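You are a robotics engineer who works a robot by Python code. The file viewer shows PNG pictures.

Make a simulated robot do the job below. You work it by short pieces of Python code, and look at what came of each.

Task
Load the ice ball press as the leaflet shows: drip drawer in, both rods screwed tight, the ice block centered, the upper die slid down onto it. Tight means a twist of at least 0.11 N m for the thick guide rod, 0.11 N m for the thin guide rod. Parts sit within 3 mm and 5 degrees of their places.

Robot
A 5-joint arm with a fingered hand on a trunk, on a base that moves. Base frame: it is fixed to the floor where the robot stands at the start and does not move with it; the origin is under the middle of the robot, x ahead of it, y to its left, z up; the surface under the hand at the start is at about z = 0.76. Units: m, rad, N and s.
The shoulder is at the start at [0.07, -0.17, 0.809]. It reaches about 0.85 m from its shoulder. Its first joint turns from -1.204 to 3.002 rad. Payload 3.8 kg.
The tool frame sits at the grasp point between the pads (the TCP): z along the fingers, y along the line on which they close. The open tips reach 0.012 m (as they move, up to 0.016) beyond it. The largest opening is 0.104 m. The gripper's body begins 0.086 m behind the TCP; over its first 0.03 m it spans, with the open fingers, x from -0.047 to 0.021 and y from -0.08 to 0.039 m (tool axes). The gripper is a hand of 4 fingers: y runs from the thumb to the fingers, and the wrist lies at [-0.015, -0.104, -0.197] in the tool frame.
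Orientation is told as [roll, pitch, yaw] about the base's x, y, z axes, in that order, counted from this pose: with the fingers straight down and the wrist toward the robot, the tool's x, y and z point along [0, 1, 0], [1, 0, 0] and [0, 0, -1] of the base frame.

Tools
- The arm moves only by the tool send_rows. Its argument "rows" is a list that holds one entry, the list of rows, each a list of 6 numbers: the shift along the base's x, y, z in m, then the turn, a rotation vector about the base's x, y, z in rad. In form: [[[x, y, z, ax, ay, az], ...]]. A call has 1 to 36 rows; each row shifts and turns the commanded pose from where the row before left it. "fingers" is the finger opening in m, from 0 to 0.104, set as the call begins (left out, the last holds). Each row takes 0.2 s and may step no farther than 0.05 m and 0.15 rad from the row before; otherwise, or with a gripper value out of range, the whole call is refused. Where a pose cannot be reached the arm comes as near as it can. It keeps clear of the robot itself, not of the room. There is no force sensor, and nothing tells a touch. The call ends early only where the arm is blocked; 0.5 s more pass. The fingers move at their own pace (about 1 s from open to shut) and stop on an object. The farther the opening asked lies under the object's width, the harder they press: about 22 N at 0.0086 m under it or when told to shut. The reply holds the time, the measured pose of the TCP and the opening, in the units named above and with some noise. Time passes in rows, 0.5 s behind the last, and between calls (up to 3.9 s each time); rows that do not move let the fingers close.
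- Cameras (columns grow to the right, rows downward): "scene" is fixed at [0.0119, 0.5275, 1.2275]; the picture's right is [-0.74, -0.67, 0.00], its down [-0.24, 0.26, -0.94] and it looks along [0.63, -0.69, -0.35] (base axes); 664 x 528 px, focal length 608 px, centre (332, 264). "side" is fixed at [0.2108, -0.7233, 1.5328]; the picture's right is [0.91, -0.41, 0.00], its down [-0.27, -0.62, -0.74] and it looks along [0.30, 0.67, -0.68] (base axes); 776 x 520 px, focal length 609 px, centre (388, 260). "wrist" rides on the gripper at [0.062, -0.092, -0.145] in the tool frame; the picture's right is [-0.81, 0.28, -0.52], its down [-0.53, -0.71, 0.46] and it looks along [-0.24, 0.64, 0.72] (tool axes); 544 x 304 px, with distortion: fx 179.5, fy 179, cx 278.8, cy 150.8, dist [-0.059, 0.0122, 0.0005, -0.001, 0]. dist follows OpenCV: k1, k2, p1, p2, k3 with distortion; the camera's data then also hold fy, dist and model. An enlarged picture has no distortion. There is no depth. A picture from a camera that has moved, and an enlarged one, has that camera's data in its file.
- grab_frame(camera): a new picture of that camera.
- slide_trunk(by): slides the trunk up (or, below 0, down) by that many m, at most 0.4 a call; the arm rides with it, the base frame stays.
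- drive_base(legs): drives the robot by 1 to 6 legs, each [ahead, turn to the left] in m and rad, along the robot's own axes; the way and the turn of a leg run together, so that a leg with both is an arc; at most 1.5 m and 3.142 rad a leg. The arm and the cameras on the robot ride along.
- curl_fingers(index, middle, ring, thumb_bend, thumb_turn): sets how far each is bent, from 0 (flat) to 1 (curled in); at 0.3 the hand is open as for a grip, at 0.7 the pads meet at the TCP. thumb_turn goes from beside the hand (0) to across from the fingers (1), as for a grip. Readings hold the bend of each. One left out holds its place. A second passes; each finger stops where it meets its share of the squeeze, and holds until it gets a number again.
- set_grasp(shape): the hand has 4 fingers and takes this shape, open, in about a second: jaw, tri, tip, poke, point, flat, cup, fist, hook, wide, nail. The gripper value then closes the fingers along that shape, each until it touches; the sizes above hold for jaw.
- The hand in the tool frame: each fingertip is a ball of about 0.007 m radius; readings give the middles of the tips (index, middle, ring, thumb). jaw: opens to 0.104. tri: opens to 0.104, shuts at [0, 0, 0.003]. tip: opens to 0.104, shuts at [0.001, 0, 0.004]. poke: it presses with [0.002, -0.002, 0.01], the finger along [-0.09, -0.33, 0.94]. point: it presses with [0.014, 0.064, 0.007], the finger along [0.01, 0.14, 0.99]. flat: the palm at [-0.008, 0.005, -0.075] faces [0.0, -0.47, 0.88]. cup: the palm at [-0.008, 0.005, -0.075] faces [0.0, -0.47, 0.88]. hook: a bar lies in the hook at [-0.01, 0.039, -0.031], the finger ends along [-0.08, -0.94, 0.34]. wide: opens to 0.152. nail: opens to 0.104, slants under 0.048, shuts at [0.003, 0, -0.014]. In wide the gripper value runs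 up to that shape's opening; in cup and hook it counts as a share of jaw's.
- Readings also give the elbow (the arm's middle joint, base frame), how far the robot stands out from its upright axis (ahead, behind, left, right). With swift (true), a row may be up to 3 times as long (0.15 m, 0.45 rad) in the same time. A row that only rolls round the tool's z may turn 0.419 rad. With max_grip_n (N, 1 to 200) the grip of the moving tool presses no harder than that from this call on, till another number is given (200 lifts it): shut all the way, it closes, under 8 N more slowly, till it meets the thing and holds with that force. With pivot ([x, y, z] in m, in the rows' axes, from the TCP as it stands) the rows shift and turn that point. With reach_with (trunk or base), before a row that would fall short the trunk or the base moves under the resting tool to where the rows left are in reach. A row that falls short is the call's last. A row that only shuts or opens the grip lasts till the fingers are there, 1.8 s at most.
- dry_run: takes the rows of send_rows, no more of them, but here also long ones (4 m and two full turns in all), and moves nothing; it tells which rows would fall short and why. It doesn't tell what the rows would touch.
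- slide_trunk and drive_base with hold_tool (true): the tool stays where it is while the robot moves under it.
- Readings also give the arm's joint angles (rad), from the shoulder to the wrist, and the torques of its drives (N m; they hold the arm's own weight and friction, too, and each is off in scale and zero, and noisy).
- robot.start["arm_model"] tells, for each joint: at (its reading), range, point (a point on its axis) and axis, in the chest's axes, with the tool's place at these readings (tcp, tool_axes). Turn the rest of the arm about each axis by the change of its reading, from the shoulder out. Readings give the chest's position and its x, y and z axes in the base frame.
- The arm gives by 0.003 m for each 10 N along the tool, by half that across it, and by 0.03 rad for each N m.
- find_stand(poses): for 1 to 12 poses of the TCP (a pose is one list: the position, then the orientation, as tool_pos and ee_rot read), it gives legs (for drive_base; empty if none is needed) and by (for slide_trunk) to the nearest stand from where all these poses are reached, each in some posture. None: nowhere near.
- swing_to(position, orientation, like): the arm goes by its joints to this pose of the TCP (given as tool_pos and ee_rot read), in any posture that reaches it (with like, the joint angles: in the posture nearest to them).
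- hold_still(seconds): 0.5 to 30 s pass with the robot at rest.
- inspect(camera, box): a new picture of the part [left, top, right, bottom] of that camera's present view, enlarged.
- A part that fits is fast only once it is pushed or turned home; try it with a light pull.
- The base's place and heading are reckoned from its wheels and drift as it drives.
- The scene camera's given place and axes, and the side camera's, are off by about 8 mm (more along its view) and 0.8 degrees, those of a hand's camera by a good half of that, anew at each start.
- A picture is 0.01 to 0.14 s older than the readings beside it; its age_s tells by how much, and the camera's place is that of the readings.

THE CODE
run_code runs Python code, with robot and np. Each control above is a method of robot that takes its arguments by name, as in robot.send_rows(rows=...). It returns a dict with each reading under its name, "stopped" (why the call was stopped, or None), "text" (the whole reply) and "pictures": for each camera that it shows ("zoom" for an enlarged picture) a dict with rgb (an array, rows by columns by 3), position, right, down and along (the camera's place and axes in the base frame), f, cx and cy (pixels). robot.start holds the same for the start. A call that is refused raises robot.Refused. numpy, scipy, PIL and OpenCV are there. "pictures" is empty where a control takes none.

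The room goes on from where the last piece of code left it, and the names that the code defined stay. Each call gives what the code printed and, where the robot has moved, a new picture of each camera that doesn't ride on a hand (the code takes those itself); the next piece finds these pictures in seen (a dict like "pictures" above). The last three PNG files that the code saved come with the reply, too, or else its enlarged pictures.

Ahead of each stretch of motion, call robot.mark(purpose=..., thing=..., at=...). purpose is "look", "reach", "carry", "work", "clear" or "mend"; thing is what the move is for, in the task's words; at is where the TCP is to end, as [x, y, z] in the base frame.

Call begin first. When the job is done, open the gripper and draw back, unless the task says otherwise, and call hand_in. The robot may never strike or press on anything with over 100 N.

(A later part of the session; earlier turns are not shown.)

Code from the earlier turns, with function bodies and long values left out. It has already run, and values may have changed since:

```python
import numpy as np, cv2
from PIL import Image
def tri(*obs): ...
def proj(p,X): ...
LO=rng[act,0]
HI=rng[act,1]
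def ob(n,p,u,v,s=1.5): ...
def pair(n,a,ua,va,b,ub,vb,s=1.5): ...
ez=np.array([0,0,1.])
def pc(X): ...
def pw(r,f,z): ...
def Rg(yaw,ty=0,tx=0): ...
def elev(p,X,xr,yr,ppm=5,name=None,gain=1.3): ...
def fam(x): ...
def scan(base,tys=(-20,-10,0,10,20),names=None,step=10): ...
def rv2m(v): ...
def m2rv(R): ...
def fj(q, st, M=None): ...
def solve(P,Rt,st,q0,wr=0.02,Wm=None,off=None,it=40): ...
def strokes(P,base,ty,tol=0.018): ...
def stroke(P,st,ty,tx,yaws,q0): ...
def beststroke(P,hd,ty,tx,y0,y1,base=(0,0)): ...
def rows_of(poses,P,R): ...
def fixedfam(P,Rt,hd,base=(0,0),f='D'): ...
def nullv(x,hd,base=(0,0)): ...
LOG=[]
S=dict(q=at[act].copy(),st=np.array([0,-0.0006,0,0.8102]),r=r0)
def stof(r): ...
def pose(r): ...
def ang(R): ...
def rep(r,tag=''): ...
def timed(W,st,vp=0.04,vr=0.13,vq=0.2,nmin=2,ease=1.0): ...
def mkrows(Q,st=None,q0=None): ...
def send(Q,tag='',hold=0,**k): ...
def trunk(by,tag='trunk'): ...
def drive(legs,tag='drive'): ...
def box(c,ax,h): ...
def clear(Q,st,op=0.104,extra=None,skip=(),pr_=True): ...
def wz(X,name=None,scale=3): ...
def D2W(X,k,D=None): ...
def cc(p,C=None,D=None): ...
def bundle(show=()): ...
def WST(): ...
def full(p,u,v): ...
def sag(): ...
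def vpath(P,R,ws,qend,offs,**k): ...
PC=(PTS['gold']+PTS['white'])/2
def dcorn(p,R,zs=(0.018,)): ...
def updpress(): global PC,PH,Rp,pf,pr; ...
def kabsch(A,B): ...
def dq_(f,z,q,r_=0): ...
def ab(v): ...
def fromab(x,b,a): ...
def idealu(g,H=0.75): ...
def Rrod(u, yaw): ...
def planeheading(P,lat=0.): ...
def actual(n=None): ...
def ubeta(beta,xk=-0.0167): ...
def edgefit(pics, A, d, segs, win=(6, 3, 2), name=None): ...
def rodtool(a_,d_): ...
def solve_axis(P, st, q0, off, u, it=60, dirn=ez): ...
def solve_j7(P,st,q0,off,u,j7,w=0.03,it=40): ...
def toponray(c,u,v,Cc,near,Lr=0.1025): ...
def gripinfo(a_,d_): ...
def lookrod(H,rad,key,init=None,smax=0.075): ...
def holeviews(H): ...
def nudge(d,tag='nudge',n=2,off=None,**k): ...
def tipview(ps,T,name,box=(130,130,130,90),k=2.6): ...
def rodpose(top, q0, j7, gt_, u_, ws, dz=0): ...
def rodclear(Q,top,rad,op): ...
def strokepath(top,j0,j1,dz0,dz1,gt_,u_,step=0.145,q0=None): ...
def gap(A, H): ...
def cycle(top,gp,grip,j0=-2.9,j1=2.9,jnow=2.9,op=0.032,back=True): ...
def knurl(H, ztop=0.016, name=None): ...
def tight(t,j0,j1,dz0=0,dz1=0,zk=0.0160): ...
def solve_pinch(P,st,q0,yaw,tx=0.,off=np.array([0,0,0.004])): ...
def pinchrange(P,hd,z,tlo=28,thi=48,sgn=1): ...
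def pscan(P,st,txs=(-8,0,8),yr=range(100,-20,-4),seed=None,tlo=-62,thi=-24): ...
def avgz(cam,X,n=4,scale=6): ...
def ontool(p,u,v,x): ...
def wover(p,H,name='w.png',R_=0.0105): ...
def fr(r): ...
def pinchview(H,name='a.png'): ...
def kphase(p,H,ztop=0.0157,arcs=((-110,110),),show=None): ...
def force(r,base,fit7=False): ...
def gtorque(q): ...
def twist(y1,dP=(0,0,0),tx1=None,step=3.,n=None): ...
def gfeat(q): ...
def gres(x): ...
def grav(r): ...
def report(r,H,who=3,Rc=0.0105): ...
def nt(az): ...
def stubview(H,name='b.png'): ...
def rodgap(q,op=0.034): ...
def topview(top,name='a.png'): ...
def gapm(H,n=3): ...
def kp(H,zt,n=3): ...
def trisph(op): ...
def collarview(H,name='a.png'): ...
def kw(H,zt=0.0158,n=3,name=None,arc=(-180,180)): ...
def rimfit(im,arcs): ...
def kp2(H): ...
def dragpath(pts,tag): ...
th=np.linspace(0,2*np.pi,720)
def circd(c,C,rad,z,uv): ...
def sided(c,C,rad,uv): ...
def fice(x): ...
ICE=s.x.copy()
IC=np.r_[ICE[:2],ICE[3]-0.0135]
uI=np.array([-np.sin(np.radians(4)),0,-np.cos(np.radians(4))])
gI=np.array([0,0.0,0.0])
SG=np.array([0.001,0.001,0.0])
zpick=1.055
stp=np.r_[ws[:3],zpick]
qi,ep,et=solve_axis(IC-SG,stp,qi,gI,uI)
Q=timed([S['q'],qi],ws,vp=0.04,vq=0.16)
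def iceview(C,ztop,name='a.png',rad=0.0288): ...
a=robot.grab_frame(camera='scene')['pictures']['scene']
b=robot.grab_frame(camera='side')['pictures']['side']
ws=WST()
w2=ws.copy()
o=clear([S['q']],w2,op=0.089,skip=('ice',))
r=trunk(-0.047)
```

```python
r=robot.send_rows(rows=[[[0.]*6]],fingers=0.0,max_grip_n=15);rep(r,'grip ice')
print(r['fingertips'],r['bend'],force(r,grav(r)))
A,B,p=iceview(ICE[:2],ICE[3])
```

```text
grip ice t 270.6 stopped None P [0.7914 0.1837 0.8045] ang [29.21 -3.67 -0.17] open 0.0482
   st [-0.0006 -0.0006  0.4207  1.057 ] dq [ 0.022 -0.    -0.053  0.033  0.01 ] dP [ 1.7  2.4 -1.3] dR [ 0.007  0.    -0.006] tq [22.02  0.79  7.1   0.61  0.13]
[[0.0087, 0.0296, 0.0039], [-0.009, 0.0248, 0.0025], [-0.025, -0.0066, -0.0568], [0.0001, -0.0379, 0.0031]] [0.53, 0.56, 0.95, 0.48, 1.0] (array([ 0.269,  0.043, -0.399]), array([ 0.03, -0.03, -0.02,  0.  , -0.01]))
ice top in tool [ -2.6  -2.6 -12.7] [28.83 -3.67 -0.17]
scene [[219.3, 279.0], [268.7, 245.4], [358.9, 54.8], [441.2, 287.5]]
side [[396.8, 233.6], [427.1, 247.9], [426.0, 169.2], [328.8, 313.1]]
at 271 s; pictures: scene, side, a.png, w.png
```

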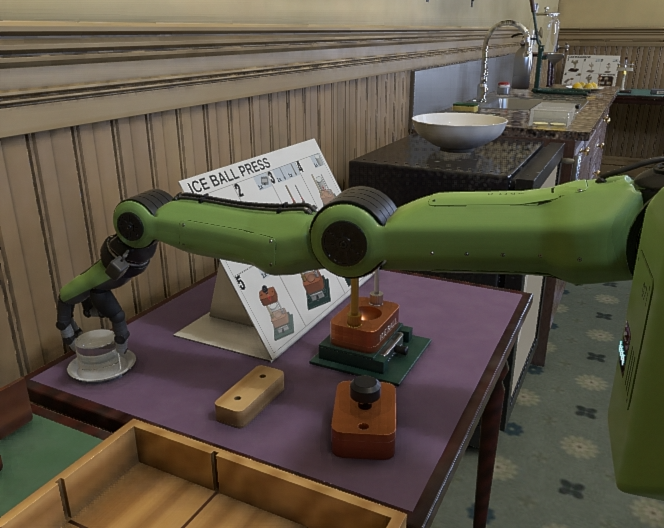

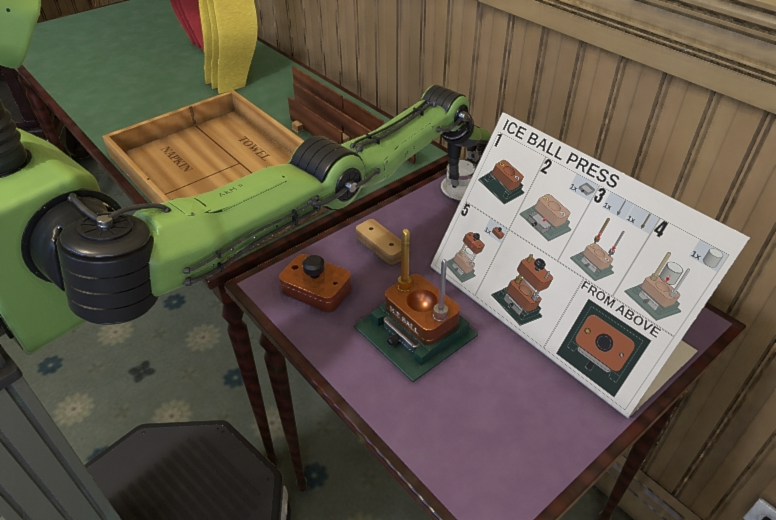

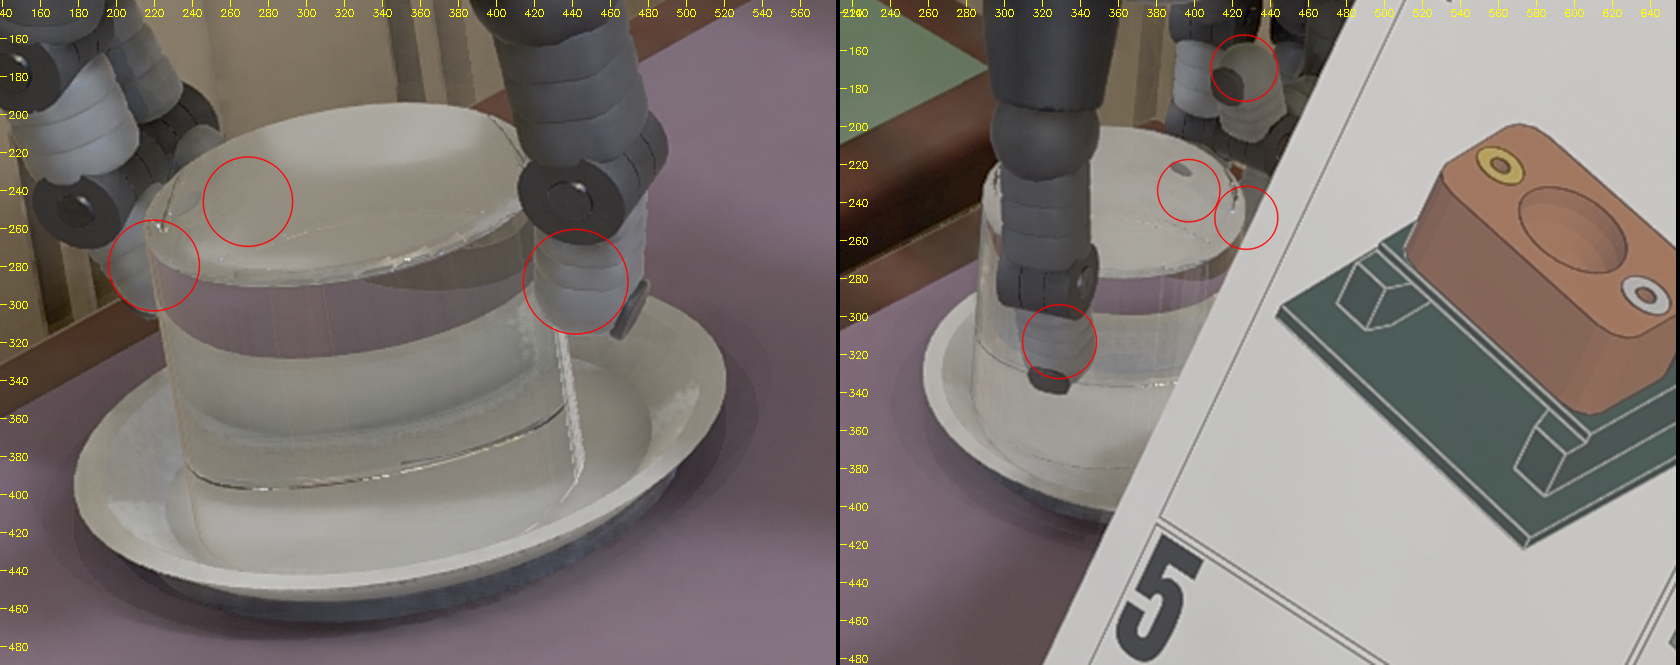

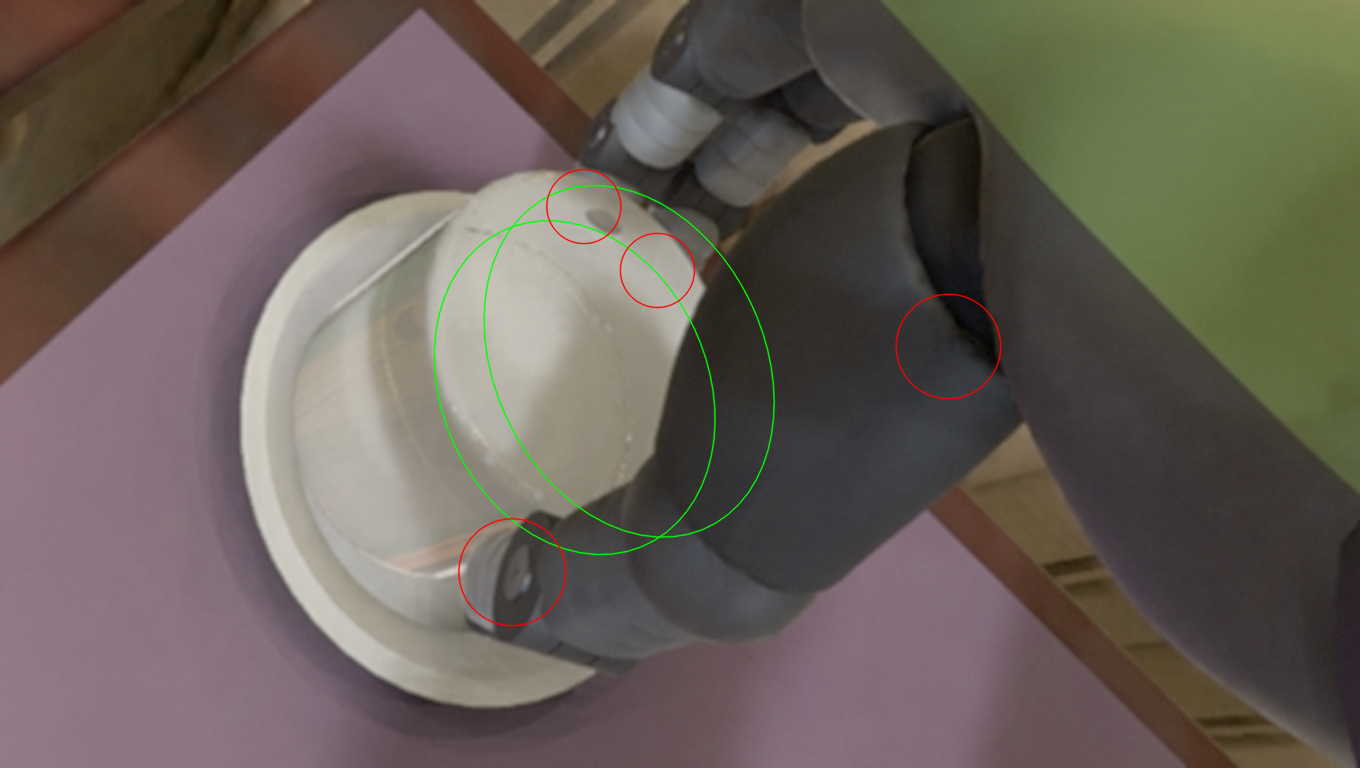

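```python
A0,B0,p0=A,B,p
X=np.r_[ICE[:2],0.785]
A1=avgz('scene',X,n=4,scale=6);B1=avgz('side',X,n=4,scale=6)
def ring(c,C,rad,z,im,col,k=1):
    P=proj(c,np.c_[C[0]+rad*np.cos(th),C[1]+rad*np.sin(th),z+0*th])
    for u,v in P[::max(1,len(P)//90)]:cv2.circle(im,(int((u+.5)*k*16),int((v+.5)*k*16)),14,col,-1,cv2.LINE_AA,4)
Pa,Ra=actual();Cn=Pa+Ra@np.array([0.0083,-0.004,0.003])
print(Cn,ICE)
o=[]
for q in(A1,B1):
    im=cv2.resize((255*(q['rgb']/255.)**0.7).astype(np.uint8),None,fx=1.6,fy=1.6,interpolation=cv2.INTER_CUBIC);c=cc(q)
    for z in(ICE[3],ICE[4]):
        ring(c,ICE,ICE[2],z,im,(255,0,0),1.6);ring(c,Cn,ICE[2],z,im,(0,255,0),1.6)
    o.append(im[:830])
Image.fromarray(o[0]).save('a.png');Image.fromarray(o[1]).save('b.png')
print(LOG[-1][1]['text'])
```

```text
[0.7841 0.1826 0.801 ] [0.7901 0.1745 0.0288 0.8173 0.7642]
clock: 270.6
tool_pos: [0.7914, 0.1837, 0.8045]
ee_rot: [-0.064, -0.003, 0.51]
opening: 0.0482
shape: tri
bend: [0.53, 0.56, 0.95, 0.48, 1.0]
fingertips: [[0.0087, 0.0296, 0.0039], [-0.009, 0.0248, 0.0025], [-0.025, -0.0066, -0.0568], [0.0001, -0.0379, 0.0031]]
joint angles: [1.353, -0.003, 0.0, 0.286, 0.0, -0.988, -0.106]
joint torques: [22.02, 0.79, 0.43, 7.1, -0.21, 0.61, 0.13]
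elbow: [0.4403, 0.0156, 1.0107]
joints allow a turn about the tool's z of: [0.0, 0.0]
trunk travel left (down, up): [-0.507, 0.433]
robot x, y, heading: [0.0021, -0.0021, 0.423]
stands out: [0.861, 0.272, 0.309, 0.309]
chest position: [-0.0006, -0.0006, 1.057]
chest axes: [[0.9128, 0.4084, -0.0001], [-0.4084, 0.9128, 0.0002], [0.0001, -0.0001, 1.0]]
at 271 s; pictures: a.png, b.png
```

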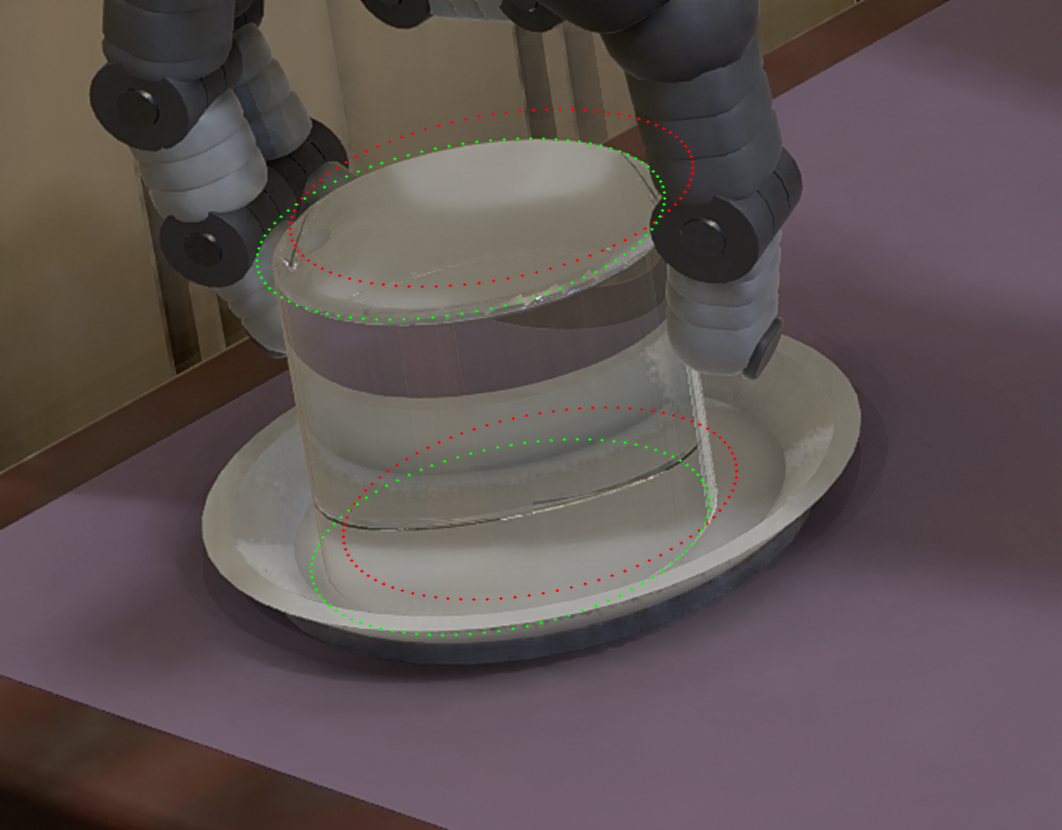

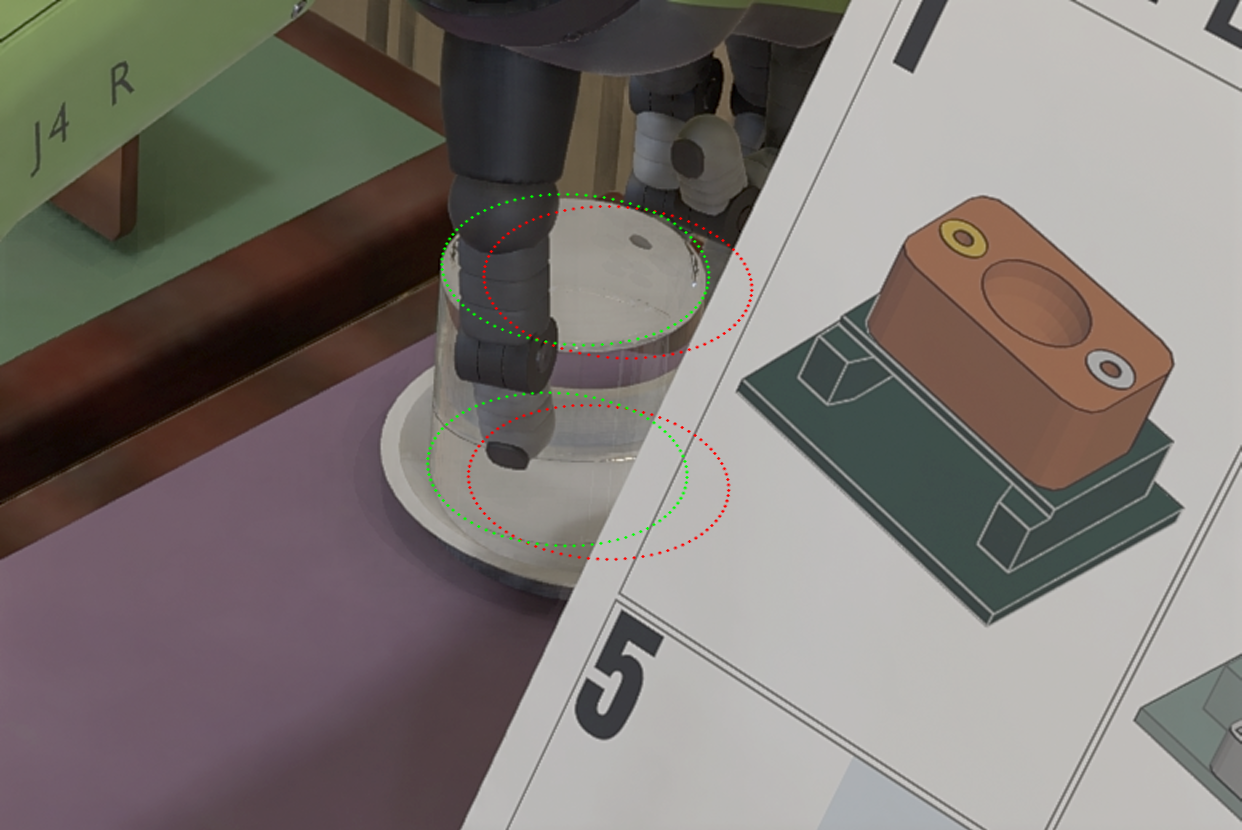

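```python
seen_=set()
for tag,r_,q_ in LOG:
    if r_.get('shape') in('tri','jaw','wide',None) or True:
        key=(r_.get('shape'),round(r_['opening'],3))
        if key in seen_:continue
        seen_.add(key)
        print(tag[:14].ljust(14),r_['clock'],r_.get('shape'),r_['opening'],r_['bend'],(np.array(r_['fingertips'])*1000).round(1).tolist())
```

```text
trunk          5.1 jaw 0.1036 [0.3, 0.3, 0.3, 0.3, 0.97] [[6.2, 58.5, 2.9], [-11.0, 58.7, 3.8], [-27.4, 58.9, -0.1], [0.3, -59.1, 2.1]]
tri            10.0 tri 0.1022 [0.31, 0.3, 0.92, 0.3, 0.97] [[8.0, 58.3, 3.4], [-9.4, 59.3, 3.8], [-24.4, -8.0, -51.0], [0.3, -59.1, 2.1]]
pre            15.9 tri 0.0432 [0.53, 0.53, 0.95, 0.53, 1.0] [[7.3, 29.7, 3.7], [-8.8, 29.3, 4.2], [-25.2, -6.8, -55.0], [-0.9, -30.3, 3.5]]
down           21.0 tri 0.0436 [0.53, 0.53, 0.95, 0.53, 1.0] [[7.3, 29.7, 3.7], [-8.8, 29.3, 4.2], [-25.2, -6.8, -55.0], [-0.9, -30.3, 3.5]]
close          22.7 tri 0.0188 [0.65, 0.66, 0.95, 0.59, 1.0] [[8.9, 11.8, 3.9], [-9.5, 12.6, 3.2], [-24.5, -6.0, -56.5], [0.4, -22.9, 2.9]]
lift           24.2 tri 0.0162 [0.65, 0.66, 1.0, 0.6, 1.0] [[8.6, 13.0, 4.0], [-9.7, 12.7, 2.7], [-24.9, -4.0, -66.2], [-0.4, -20.3, 3.2]]
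swing          29.2 tri 0.0155 [0.66, 0.66, 1.0, 0.6, 1.0] [[10.2, 12.4, 4.3], [-9.7, 12.7, 2.7], [-24.9, -4.0, -66.2], [-0.1, -21.2, 3.0]]
slide          34.5 tri 0.0143 [0.65, 0.66, 1.0, 0.6, 1.0] [[9.6, 11.2, 4.3], [-7.7, 13.2, 4.1], [-24.9, -4.0, -66.2], [-0.4, -19.2, 3.6]]
release        37.3 tri 0.032 [0.58, 0.58, 0.95, 0.58, 1.0] [[9.2, 22.8, 3.5], [-8.9, 23.7, 3.4], [-25.2, -7.4, -55.3], [-0.4, -24.0, 3.8]]
curl           38.6 fingers 0.0059 [0.77, 0.33, 0.9, 0.57, 1.0] [[4.7, -7.5, -8.6], [-11.2, 55.9, 4.0], [-24.6, -14.4, -45.5], [-0.5, -25.1, 3.3]]
curl           49.4 fingers 0.0209 [0.77, 0.7, 0.92, 0.47, 1.0] [[4.7, -7.5, -8.6], [-11.7, 13.6, -2.0], [-23.9, -17.0, -48.1], [-2.5, -41.9, 3.2]]
down           53.1 fingers 0.0237 [0.77, 0.77, 0.92, 0.48, 1.0] [[4.7, -7.5, -8.6], [-10.8, -6.1, -9.4], [-23.9, -17.0, -48.1], [-3.2, -44.2, 3.0]]
thumb          54.4 fingers 0.0076 [0.77, 0.76, 0.92, 0.69, 1.0] [[4.7, -7.5, -8.6], [-10.5, -3.8, -8.5], [-23.9, -17.0, -48.1], [-1.0, -25.6, 5.1]]
trunk          55.2 fingers 0.0054 [0.76, 0.75, 0.92, 0.63, 1.0] [[5.1, -5.3, -7.1], [-11.0, 0.1, -7.6], [-23.9, -17.0, -48.1], [-1.5, -21.8, 3.2]]
trunk          57.2 fingers 0.002 [0.77, 0.74, 0.92, 0.63, 1.0] [[4.9, -7.9, -8.4], [-12.5, 0.7, -4.7], [-23.9, -17.0, -48.1], [-1.0, -18.9, 4.2]]
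trunk          58.4 fingers 0.0029 [0.77, 0.73, 0.92, 0.7, 1.0] [[5.6, -7.5, -7.9], [-8.8, 3.6, -2.9], [-23.9, -17.0, -48.1], [-1.6, -19.1, 4.2]]
insert         67.8 fingers 0.0041 [0.77, 0.74, 0.92, 0.7, 1.0] [[5.4, -7.0, -8.3], [-8.7, 2.5, -4.9], [-23.9, -17.0, -48.1], [-2.3, -19.9, 5.0]]
rewind         77.9 tri 0.0332 [0.57, 0.58, 0.95, 0.58, 1.0] [[7.4, 23.5, 3.8], [-8.4, 23.6, 4.4], [-24.9, -6.9, -55.0], [-0.3, -25.4, 3.1]]
grip           79.9 tri 0.0111 [0.68, 0.65, 1.0, 0.66, 1.0] [[8.7, 9.9, 2.6], [-9.2, 13.5, 3.6], [-25.5, -6.8, -62.1], [1.2, -14.0, 3.2]]
turn           83.3 tri 0.0093 [0.7, 0.67, 1.0, 0.67, 1.0] [[9.1, 9.0, 2.8], [-10.4, 10.9, 3.3], [-24.7, -3.9, -66.4], [-1.4, -13.4, 2.3]]
grip           120.4 tri 0.01 [0.71, 0.65, 0.99, 0.65, 1.0] [[7.9, 3.9, 3.2], [-10.1, 13.9, 5.0], [-25.3, -7.3, -61.5], [0.3, -14.1, 3.4]]
tighten        129.1 tri 0.0061 [0.68, 0.7, 0.99, 0.75, 0.99] [[9.1, 8.5, 5.8], [-8.2, 8.3, 2.3], [-25.4, -6.1, -60.7], [6.0, -1.0, -0.8]]
open           131.3 tri 0.0336 [0.57, 0.57, 0.95, 0.56, 1.0] [[9.0, 23.9, 4.8], [-8.6, 24.5, 4.8], [-25.4, -7.0, -53.9], [-0.3, -25.7, 2.5]]
tip            137.7 tip 0.0969 [0.31, 0.91, 0.95, 0.34, 0.98] [[1.5, 56.6, 3.1], [-9.4, -5.9, -42.7], [-25.4, -7.0, -53.9], [-0.5, -58.0, 2.9]]
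drive          139.5 tip 0.0976 [0.31, 0.93, 0.95, 0.34, 0.98] [[0.3, 57.3, 2.5], [-8.8, -4.5, -47.0], [-25.4, -7.0, -53.9], [0.2, -58.8, 2.1]]
preshape       146.3 fingers 0.0693 [0.35, 0.79, 0.81, 0.44, 0.97] [[6.9, 49.3, 6.7], [-9.7, 7.2, -25.1], [-26.8, 0.3, -32.7], [3.8, -34.9, 3.5]]
start of twist 148.5 fingers 0.0655 [0.35, 0.38, 0.47, 0.49, 0.98] [[6.9, 49.3, 6.7], [-11.2, 49.5, 1.3], [-27.5, 39.2, -4.5], [4.0, -30.6, 2.8]]
trunk          150.8 fingers 0.0653 [0.35, 0.3, 0.3, 0.5, 0.97] [[6.9, 49.3, 6.7], [-10.8, 58.8, 4.2], [-27.3, 59.9, 0.3], [4.0, -30.6, 2.8]]
pinch          152.1 fingers 0.0148 [0.56, 0.3, 0.3, 0.7, 0.99] [[6.1, 19.1, 6.7], [-10.8, 58.8, 4.2], [-27.3, 59.9, 0.3], [5.1, -9.3, 4.4]]
twist          154.2 fingers 0.0162 [0.56, 0.3, 0.3, 0.69, 0.99] [[8.8, 18.9, 7.7], [-10.8, 58.8, 4.2], [-27.3, 59.9, 0.3], [4.1, -11.1, 4.3]]
index off      156.5 fingers 0.0408 [0.41, 0.3, 0.3, 0.68, 0.98] [[7.6, 40.8, 7.2], [-10.8, 58.8, 4.2], [-27.3, 59.9, 0.3], [5.7, -14.4, 3.3]]
twist          157.3 fingers 0.0418 [0.41, 0.3, 0.3, 0.68, 0.98] [[8.8, 40.8, 7.4], [-10.8, 58.8, 4.2], [-27.3, 59.9, 0.3], [5.5, -15.3, 4.5]]
thumb on       158.2 fingers 0.0361 [0.41, 0.3, 0.3, 0.72, 0.99] [[8.8, 40.8, 7.4], [-10.8, 58.8, 4.2], [-27.3, 59.9, 0.3], [4.1, -9.4, 4.1]]
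twist          159.1 fingers 0.0377 [0.41, 0.3, 0.3, 0.72, 0.99] [[8.8, 40.8, 7.4], [-10.8, 58.8, 4.2], [-27.3, 59.9, 0.3], [4.2, -11.6, 3.4]]
twist          161.2 fingers 0.0398 [0.41, 0.3, 0.3, 0.71, 0.97] [[8.8, 40.8, 7.4], [-10.8, 58.8, 4.2], [-27.3, 59.9, 0.3], [9.5, -14.3, 4.6]]
twist          162.3 fingers 0.045 [0.41, 0.3, 0.3, 0.69, 0.95] [[8.8, 40.8, 7.4], [-10.8, 58.8, 4.2], [-27.3, 59.9, 0.3], [12.7, -19.2, 5.3]]
twist          163.1 fingers 0.0471 [0.41, 0.3, 0.3, 0.68, 0.95] [[8.8, 40.8, 7.4], [-10.8, 58.8, 4.2], [-27.3, 59.9, 0.3], [11.9, -20.7, 6.0]]
off            164.6 fingers 0.0229 [0.4, 0.3, 0.3, 0.84, 1.0] [[7.4, 45.8, 4.5], [-10.8, 58.8, 4.2], [-27.3, 59.9, 0.3], [6.3, 9.2, -2.4]]
trunk          166.5 fingers 0.0201 [0.42, 0.3, 0.3, 0.84, 1.0] [[5.8, 42.5, 3.8], [-10.8, 58.8, 4.2], [-27.3, 59.9, 0.3], [6.3, 9.2, -2.4]]
tri            167.4 tri 0.0983 [0.31, 0.3, 0.92, 0.32, 0.98] [[9.4, 58.6, 2.7], [-9.5, 59.0, 3.9], [-24.8, -7.2, -49.8], [0.5, -58.5, 2.0]]
over thin      170.8 tri 0.0348 [0.57, 0.57, 0.95, 0.57, 1.0] [[8.8, 24.5, 4.5], [-8.8, 24.6, 3.9], [-25.0, -7.0, -54.9], [-0.5, -25.3, 2.8]]
pinch          175.0 tri 0.0004 [0.68, 0.71, 1.0, 0.7, 1.0] [[9.2, 7.3, 4.6], [-9.4, 5.5, 2.9], [-25.4, -6.1, -64.8], [-0.8, -5.6, 2.9]]
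turn           195.4 tri 0.0053 [0.72, 0.7, 1.0, 0.68, 1.0] [[8.2, 1.9, 1.4], [-9.0, 8.0, 2.1], [-25.1, -3.6, -66.2], [-2.6, -6.9, 1.5]]
back           200.5 tri 0.0261 [0.59, 0.59, 0.95, 0.6, 1.0] [[9.0, 21.0, 3.6], [-8.0, 21.3, 3.8], [-24.5, -7.5, -56.0], [0.4, -21.8, 2.7]]
turn           208.2 tri 0.0015 [0.72, 0.72, 1.0, 0.68, 1.0] [[8.1, 0.9, 2.3], [-9.4, 3.2, 2.1], [-24.9, -4.3, -65.4], [-1.5, -6.3, 1.6]]
back           213.2 tri 0.0283 [0.59, 0.59, 0.95, 0.59, 1.0] [[9.3, 21.1, 4.3], [-9.1, 20.1, 3.7], [-24.4, -7.2, -54.7], [0.2, -22.4, 3.0]]
back           226.1 tri 0.0289 [0.59, 0.59, 0.95, 0.58, 1.0] [[9.1, 21.6, 3.9], [-8.7, 20.4, 3.9], [-25.0, -7.3, -55.3], [-0.2, -21.3, 2.6]]
to collar      239.9 tri 0.0628 [0.45, 0.46, 0.95, 0.47, 0.99] [[8.2, 39.4, 4.5], [-9.4, 38.2, 3.5], [-25.0, -6.6, -56.8], [0.2, -40.0, 2.7]]
thumb on       241.8 fingers 0.0342 [0.45, 0.46, 0.95, 0.68, 1.0] [[8.2, 39.4, 4.5], [-9.4, 38.2, 3.5], [-25.0, -6.6, -56.8], [2.8, -9.9, 2.9]]
drag           243.9 fingers 0.039 [0.45, 0.46, 0.95, 0.67, 1.0] [[8.2, 39.4, 4.5], [-9.4, 38.2, 3.5], [-25.0, -6.6, -56.8], [-0.4, -14.0, 4.2]]
drag           250.4 fingers 0.0433 [0.45, 0.46, 0.95, 0.66, 1.0] [[8.2, 39.4, 4.5], [-9.4, 38.2, 3.5], [-25.0, -6.6, -56.8], [-6.3, -18.6, 3.9]]
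drag           251.2 fingers 0.0461 [0.45, 0.46, 0.95, 0.65, 1.0] [[8.2, 39.4, 4.5], [-9.4, 38.2, 3.5], [-25.0, -6.6, -56.8], [-7.1, -20.7, 4.0]]
thumb off      252.5 fingers 0.0698 [0.45, 0.46, 0.95, 0.4, 1.0] [[8.2, 39.4, 4.5], [-9.4, 38.2, 3.5], [-25.0, -6.6, -56.8], [-0.6, -45.0, 4.4]]
up             255.7 tri 0.0893 [0.36, 0.36, 0.95, 0.35, 0.98] [[8.6, 50.8, 3.7], [-8.5, 50.9, 4.2], [-25.0, -6.6, -56.8], [-0.6, -51.7, 3.2]]
grip ice       270.6 tri 0.0482 [0.53, 0.56, 0.95, 0.48, 1.0] [[8.7, 29.6, 3.9], [-9.0, 24.8, 2.5], [-25.0, -6.6, -56.8], [0.1, -37.9, 3.1]]
at 271 s; pictures: none, as the robot has not moved
```

```python
def vsph(op):
    s=[]
    for x,h,z in((0.0065,0.039,0.005),(-0.011,0.052,0.004),(-0.028,0.034,0.001)):
        s+=[(x,h,z,0.0075),(x,0.015+0.88*h,z-0.013,0.009),(x,0.027+0.62*h,-0.031,0.0095),(x,0.028+0.3*h,-0.05,0.011),(x,0.028,-0.07,0.013)]
    h=op
    s+=[(0,-h-0.001,0.003,0.0085),(0,-h-0.004,-0.01,0.0095),(0,-0.018-0.6*h,-0.035,0.012),(0,-0.028-0.3*h,-0.06,0.016),(-0.012,0,-0.105,0.036),(-0.012,-0.04,-0.12,0.04),(-0.015,-0.07,-0.155,0.045),(-0.015,-0.104,-0.197,0.06),(0.062,-0.092,-0.145,0.03)]
    return np.array(s)
handsph=vsph
uV=np.array([np.sin(np.radians(6)),0,-np.cos(np.radians(6))]);gV=np.array([-0.0062,0.006,0.004])
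print(LO,HI)
for hd in(-0.1,0.0,0.07,0.15,0.25,0.35,0.42):
  for cz in(1.10,1.17,1.25):
    st=np.array([0,0,hd,cz]);q,ep,et=solve_axis(np.r_[PC[:2],0.879-0.012],st,[0.6,0,1.2,-1.0,0],gV,uV)
    if np.linalg.norm(ep)>1e-3 or et>0.5:print(hd,cz,'no',ep.round(3),round(et,1),q.round(2));continue
    o=clear([q],st,op=0.05,skip=('ice',),pr_=False)
    print(hd,cz,q.round(2),ang(fj(q,st)[1]),{k:v for k,v in o.items() if v[0]<0.03 and k not in('press',)})
ws=WST()
q,ep,et=solve_axis(np.r_[Cn[:2],ICE[3]-0.012],ws,S['q'],gV,uV);print(q,ep,et,ang(fj(q,ws)[1]));clear([q],ws,op=0.055,skip=('ice',));
```

```text
[-1.1519 -0.4014  0.0349 -2.0071 -3.002 ] [2.9671 2.5656 2.5133 2.0071 3.002 ]
-0.1 1.1 [ 0.57 -0.19  2.05 -1.99 -0.09] [ 4.2  6.  -0. ] {'table': (0.001, 0, 24), 'thick': (0.025, 0, 19), 'thin': (-0.001, 0, 14)}
-0.1 1.17 [ 0.41 -0.18  2.   -1.78 -0.11] [3.41 6.   0.  ] {'thick': (0.025, 0, 19), 'thin': (-0.001, 0, 14)}
-0.1 1.25 [ 0.27 -0.17  1.88 -1.52 -0.1 ] [ 1.75  6.   -0.  ] {'thick': (0.024, 0, 19), 'thin': (-0.002, 0, 14)}
0.0 1.1 no [0.006 0.    0.004] 1.8 [ 0.55 -0.06  2.13 -2.    0.09]
0.0 1.17 [ 0.38 -0.06  2.08 -1.81  0.08] [-2.6  6.   0. ] {'thick': (0.024, 0, 19), 'thin': (-0.005, 0, 14)}
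0.0 1.25 [ 0.23 -0.06  1.96 -1.54  0.08] [-3.15  6.   -0.  ] {'thick': (0.024, 0, 19), 'thin': (-0.005, 0, 14)}
0.07 1.1 no [0.012 0.001 0.008] 3.5 [ 0.53  0.03  2.18 -2.    0.22]
0.07 1.17 [ 0.35  0.03  2.13 -1.83  0.23] [-6.98  6.    0.  ] {'thick': (0.023, 0, 19), 'thin': (-0.008, 0, 14)}
0.07 1.25 [ 0.2   0.03  2.   -1.55  0.23] [-6.64  6.   -0.  ] {'thick': (0.024, 0, 19), 'thin': (-0.008, 0, 14)}
0.15 1.1 no [0.019 0.003 0.014] 5.9 [ 0.5   0.15  2.24 -2.    0.39]
0.15 1.17 [ 0.31  0.14  2.18 -1.86  0.4 ] [-12.32   6.    -0.  ] {'thick': (0.023, 0, 19), 'thin': (-0.01, 0, 14)}
0.15 1.25 [ 0.15  0.14  2.05 -1.57  0.4 ] [-10.81   6.    -0.  ] {'thick': (0.023, 0, 19), 'thin': (-0.01, 0, 14)}
0.25 1.1 no [0.03  0.01  0.025] 9.8 [ 0.47  0.29  2.3  -2.    0.61]
0.25 1.17 [ 0.26  0.29  2.23 -1.91  0.64] [-19.79   6.     0.  ] {'thick': (0.018, 0, 18), 'thin': (-0.012, 0, 14)}
0.25 1.25 [ 0.09  0.27  2.11 -1.6   0.63] [-16.54   6.     0.  ] {'thick': (0.02, 0, 18), 'thin': (-0.011, 0, 14)}
0.35 1.1 no [0.045 0.025 0.043] 15.6 [ 0.44  0.43  2.35 -2.    0.87]
0.35 1.17 [ 0.21  0.43  2.27 -1.99  0.9 ] [-28.8   6.    0. ] {'thick': (0.012, 0, 18), 'thin': (-0.012, 0, 13)}
0.35 1.25 [ 0.03  0.41  2.15 -1.66  0.89] [-23.36   6.     0.  ] {'thick': (0.016, 0, 18), 'thin': (-0.012, 0, 14)}
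0.42 1.1 no [0.059 0.044 0.066] 22.4 [ 0.44  0.51  2.38 -2.    1.09]
0.42 1.17 no [0.012 0.008 0.006] 3.4 [ 0.18  0.52  2.29 -2.    1.11]
0.42 1.25 [-0.02  0.5   2.17 -1.71  1.09] [-29.38   6.     0.  ] {'thick': (0.012, 0, 18), 'thin': (-0.012, 0, 13)}
[ 1.2198 -0.0116  0.5867 -1.1537  0.1667] [-0. -0.  0.] 0.0 [16.76  6.   -0.  ]
{'table': (0.037, 0, 5), 'leaf': (0.049, 0, 22), 'thick': (0.054, 0, 24), 'die': (0.062, 0, 24), 'wall': (0.072, 0, 6)}
at 271 s; pictures: none, as the robot has not moved
```

```python
ws=WST();Pm,Rm,_,_=fj(S['q'],ws)
IM=Pm+Rm@np.array([0.0083,-0.004,0.003]);IM[2]=Pm[2]+0.0122   # ice top centre in the frame of my commanded pose
uV=np.array([0,0,-1.])
qe,ep,et=solve_axis(IM,ws,S['q'],np.array([0.0108,-0.001,-0.0075]),uV);print(qe,ep,et,ang(fj(qe,ws)[1]))
Q=[S['q']]*2+[S['q']+(qe-S['q'])*u for u in(0.25,0.7,1.0)]
for q in Q[2:]:
    p_,R_,_,_=fj(q,ws);print((1000*R_.T@(IM-p_)).round(1))
robot.mark(purpose='mend',thing='ice block',at=[float(x) for x in fj(qe,ws)[0].round(3)])
r=send(Q,'ease off',fingers=0.058);print(r['fingertips'],r['bend'])
r=robot.curl_fingers(middle=0.33,ring=0.53,thumb_bend=0.38);rep(r,'V');print(r['fingertips'],r['bend'])
A,B,p=iceview(Cn[:2],ICE[3])
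```

```text
[ 1.271   0.0072  0.4832 -1.1086  0.0039] [-0. -0.  0.] 0.0 [23.17  0.   -0.  ]
[  8.1  -3.5 -11.5]
[ 9.7 -2.1 -9.2]
[10.8 -1.  -7.5]
ease off t 272.6 stopped None P [0.789  0.1786 0.8088] ang [23.21  0.23 -0.23] open 0.0581
   st [-0.0006 -0.0006  0.4207  1.057 ] dq [ 0.007 -0.    -0.022  0.02   0.008] dP [ 1.6  1.8 -1.7] dR [ 0.005 -0.002 -0.006] tq [22.19  1.19  6.89  0.59  0.16]
[[0.0089, 0.0362, 0.0035], [-0.0099, 0.0358, 0.0035], [-0.025, -0.0066, -0.0568], [0.0001, -0.0379, 0.0031]] [0.47, 0.48, 0.95, 0.48, 1.0]
V t 273.8 stopped None P [0.7895 0.1789 0.8081] ang [23.15  0.23 -0.23] open 0.071
   st [-0.0006 -0.0006  0.4207  1.057 ] dq [ 0.003 -0.    -0.014  0.015  0.008] dP [ 2.1  2.1 -2.4] dR [ 0.005 -0.002 -0.007] tq [21.9   0.45  6.96  0.62  0.13]
[[0.0089, 0.0362, 0.0035], [-0.0115, 0.0546, 0.0035], [-0.0271, -0.0047, -0.0395], [-0.0016, -0.0494, 0.0027]] [0.47, 0.33, 0.86, 0.37, 0.99]
ice top in tool [11.3 -1.2 -9.2] [22.76  0.23 -0.23]
scene [[220.4, 252.6], [218.9, 212.6], [397.0, 91.3], [485.8, 281.8]]
side [[424.9, 229.7], [489.7, 230.0], [444.0, 217.5], [317.7, 326.1]]
at 274 s; pictures: scene, side, a.png, w.png
```

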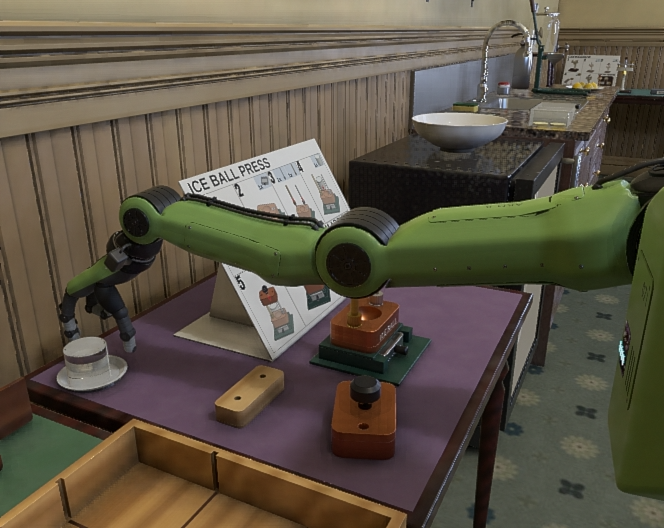

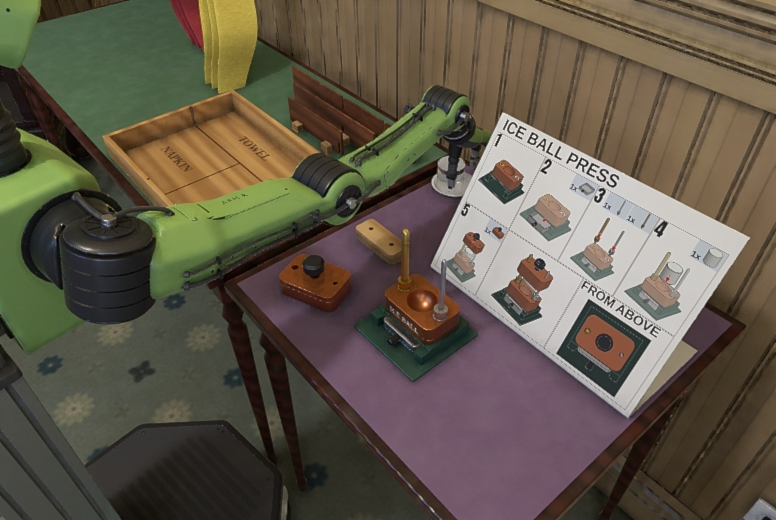

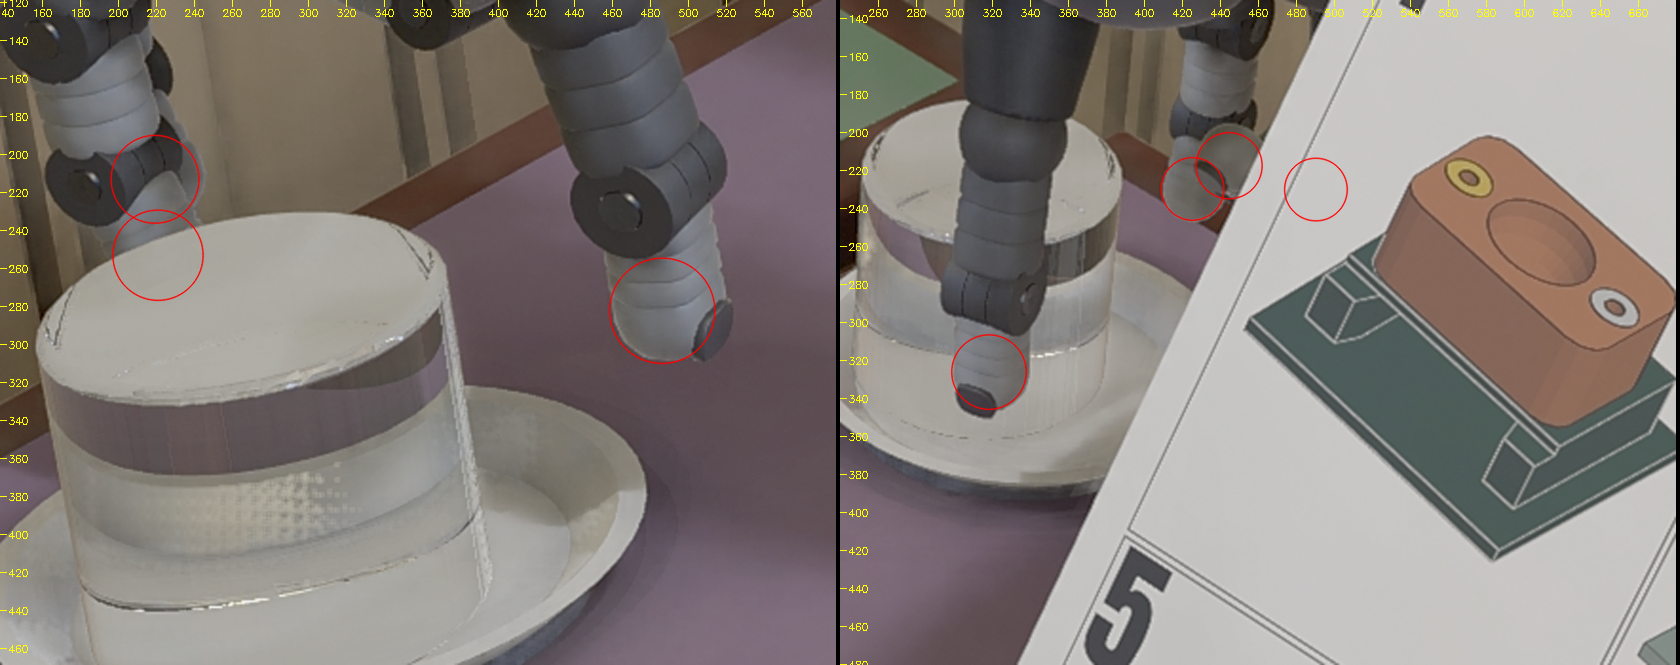

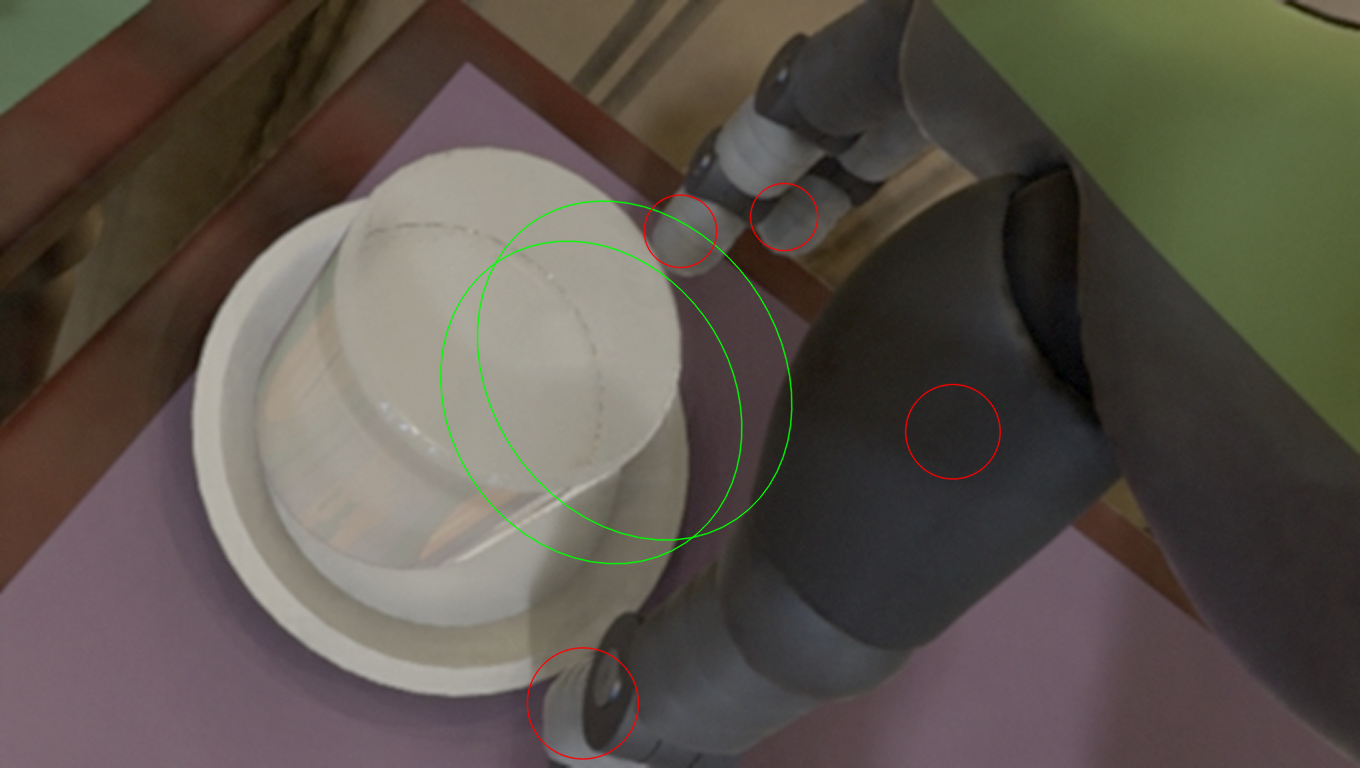

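```python
X=np.r_[Cn[:2]+[-0.005,0.02],0.785]
A1=avgz('scene',X,n=4,scale=6);B1=avgz('side',X,n=4,scale=6)
W1,wv=wz(X+[0,0,0.01],None,scale=2.5)
def cylpts(c,C,rad,z0,z1,a=None,sides=True,top=True):
    # outline points and normals of an upright cylinder (axis a optional) in picture c
    a=ez if a is None else a/np.linalg.norm(a);e1=np.cross([0,1,0],a);e1/=np.linalg.norm(e1);e2=np.cross(a,e1)
    T=np.r_[C[:2],z1];t=np.linspace(0,2*np.pi,72,endpoint=False);P=[];Tn=[]
    if top:
        P+=list(T+rad*(np.outer(np.cos(t),e1)+np.outer(np.sin(t),e2)));Tn+=list(np.outer(-np.sin(t),e1)+np.outer(np.cos(t),e2))
    if sides:
        v=c['position']-T;v-=a*(v@a);D=np.linalg.norm(v);v/=D;n=np.cross(a,v);cs=rad/D;sn=np.sqrt(1-cs*cs)
        for sg in(-1,1):
            for s in np.linspace(0.004,z1-z0-0.004,16):P.append(T-a*s+rad*(cs*v+sg*sn*n));Tn.append(a)
    P=np.array(P);uv=proj(c,P);d=proj(c,P+1e-3*np.array(Tn))-uv;d/=np.linalg.norm(d,axis=1)[:,None]
    return uv,np.c_[-d[:,1],d[:,0]]
def showcyl(pics,C,rad,z0,z1,a=None,name='a.png',k=1.3,extra=None):
    o=[]
    for q in pics:
        c=cc(q);im=cv2.resize((255*(q['rgb']/255.)**0.7).astype(np.uint8),None,fx=k,fy=k,interpolation=cv2.INTER_CUBIC)
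        for u,v in cylpts(c,C,rad,z0,z1,a)[0]:cv2.circle(im,(int((u+.5)*k*16),int((v+.5)*k*16)),16,(0,255,0),-1,cv2.LINE_AA,4)
        if extra is not None:
            for u,v in proj(c,extra):cv2.circle(im,(int((u+.5)*k*16),int((v+.5)*k*16)),16,(255,0,0),-1,cv2.LINE_AA,4)
        o.append(im)
    h=max(i.shape[0] for i in o);Image.fromarray(np.hstack([cv2.copyMakeBorder(i,0,h-i.shape[0],0,4,0) for i in o])).save(name)
cA=cc(A0 if False else A);cB=cc(B)
X1,e=tri((cA,(157+375)/2,281),(cB,(255+387)/2,222));print(X1,e)
showcyl([A1,B1],X1,0.0288,ICE[4],ICE[3]);showcyl([W1],X1,0.0288,ICE[4],ICE[3],name='w.png',k=2)
```

```text
[0.7728 0.2029 0.8162] [np.float64(0.5), np.float64(0.5)]
at 274 s; pictures: a.png, w.png
```

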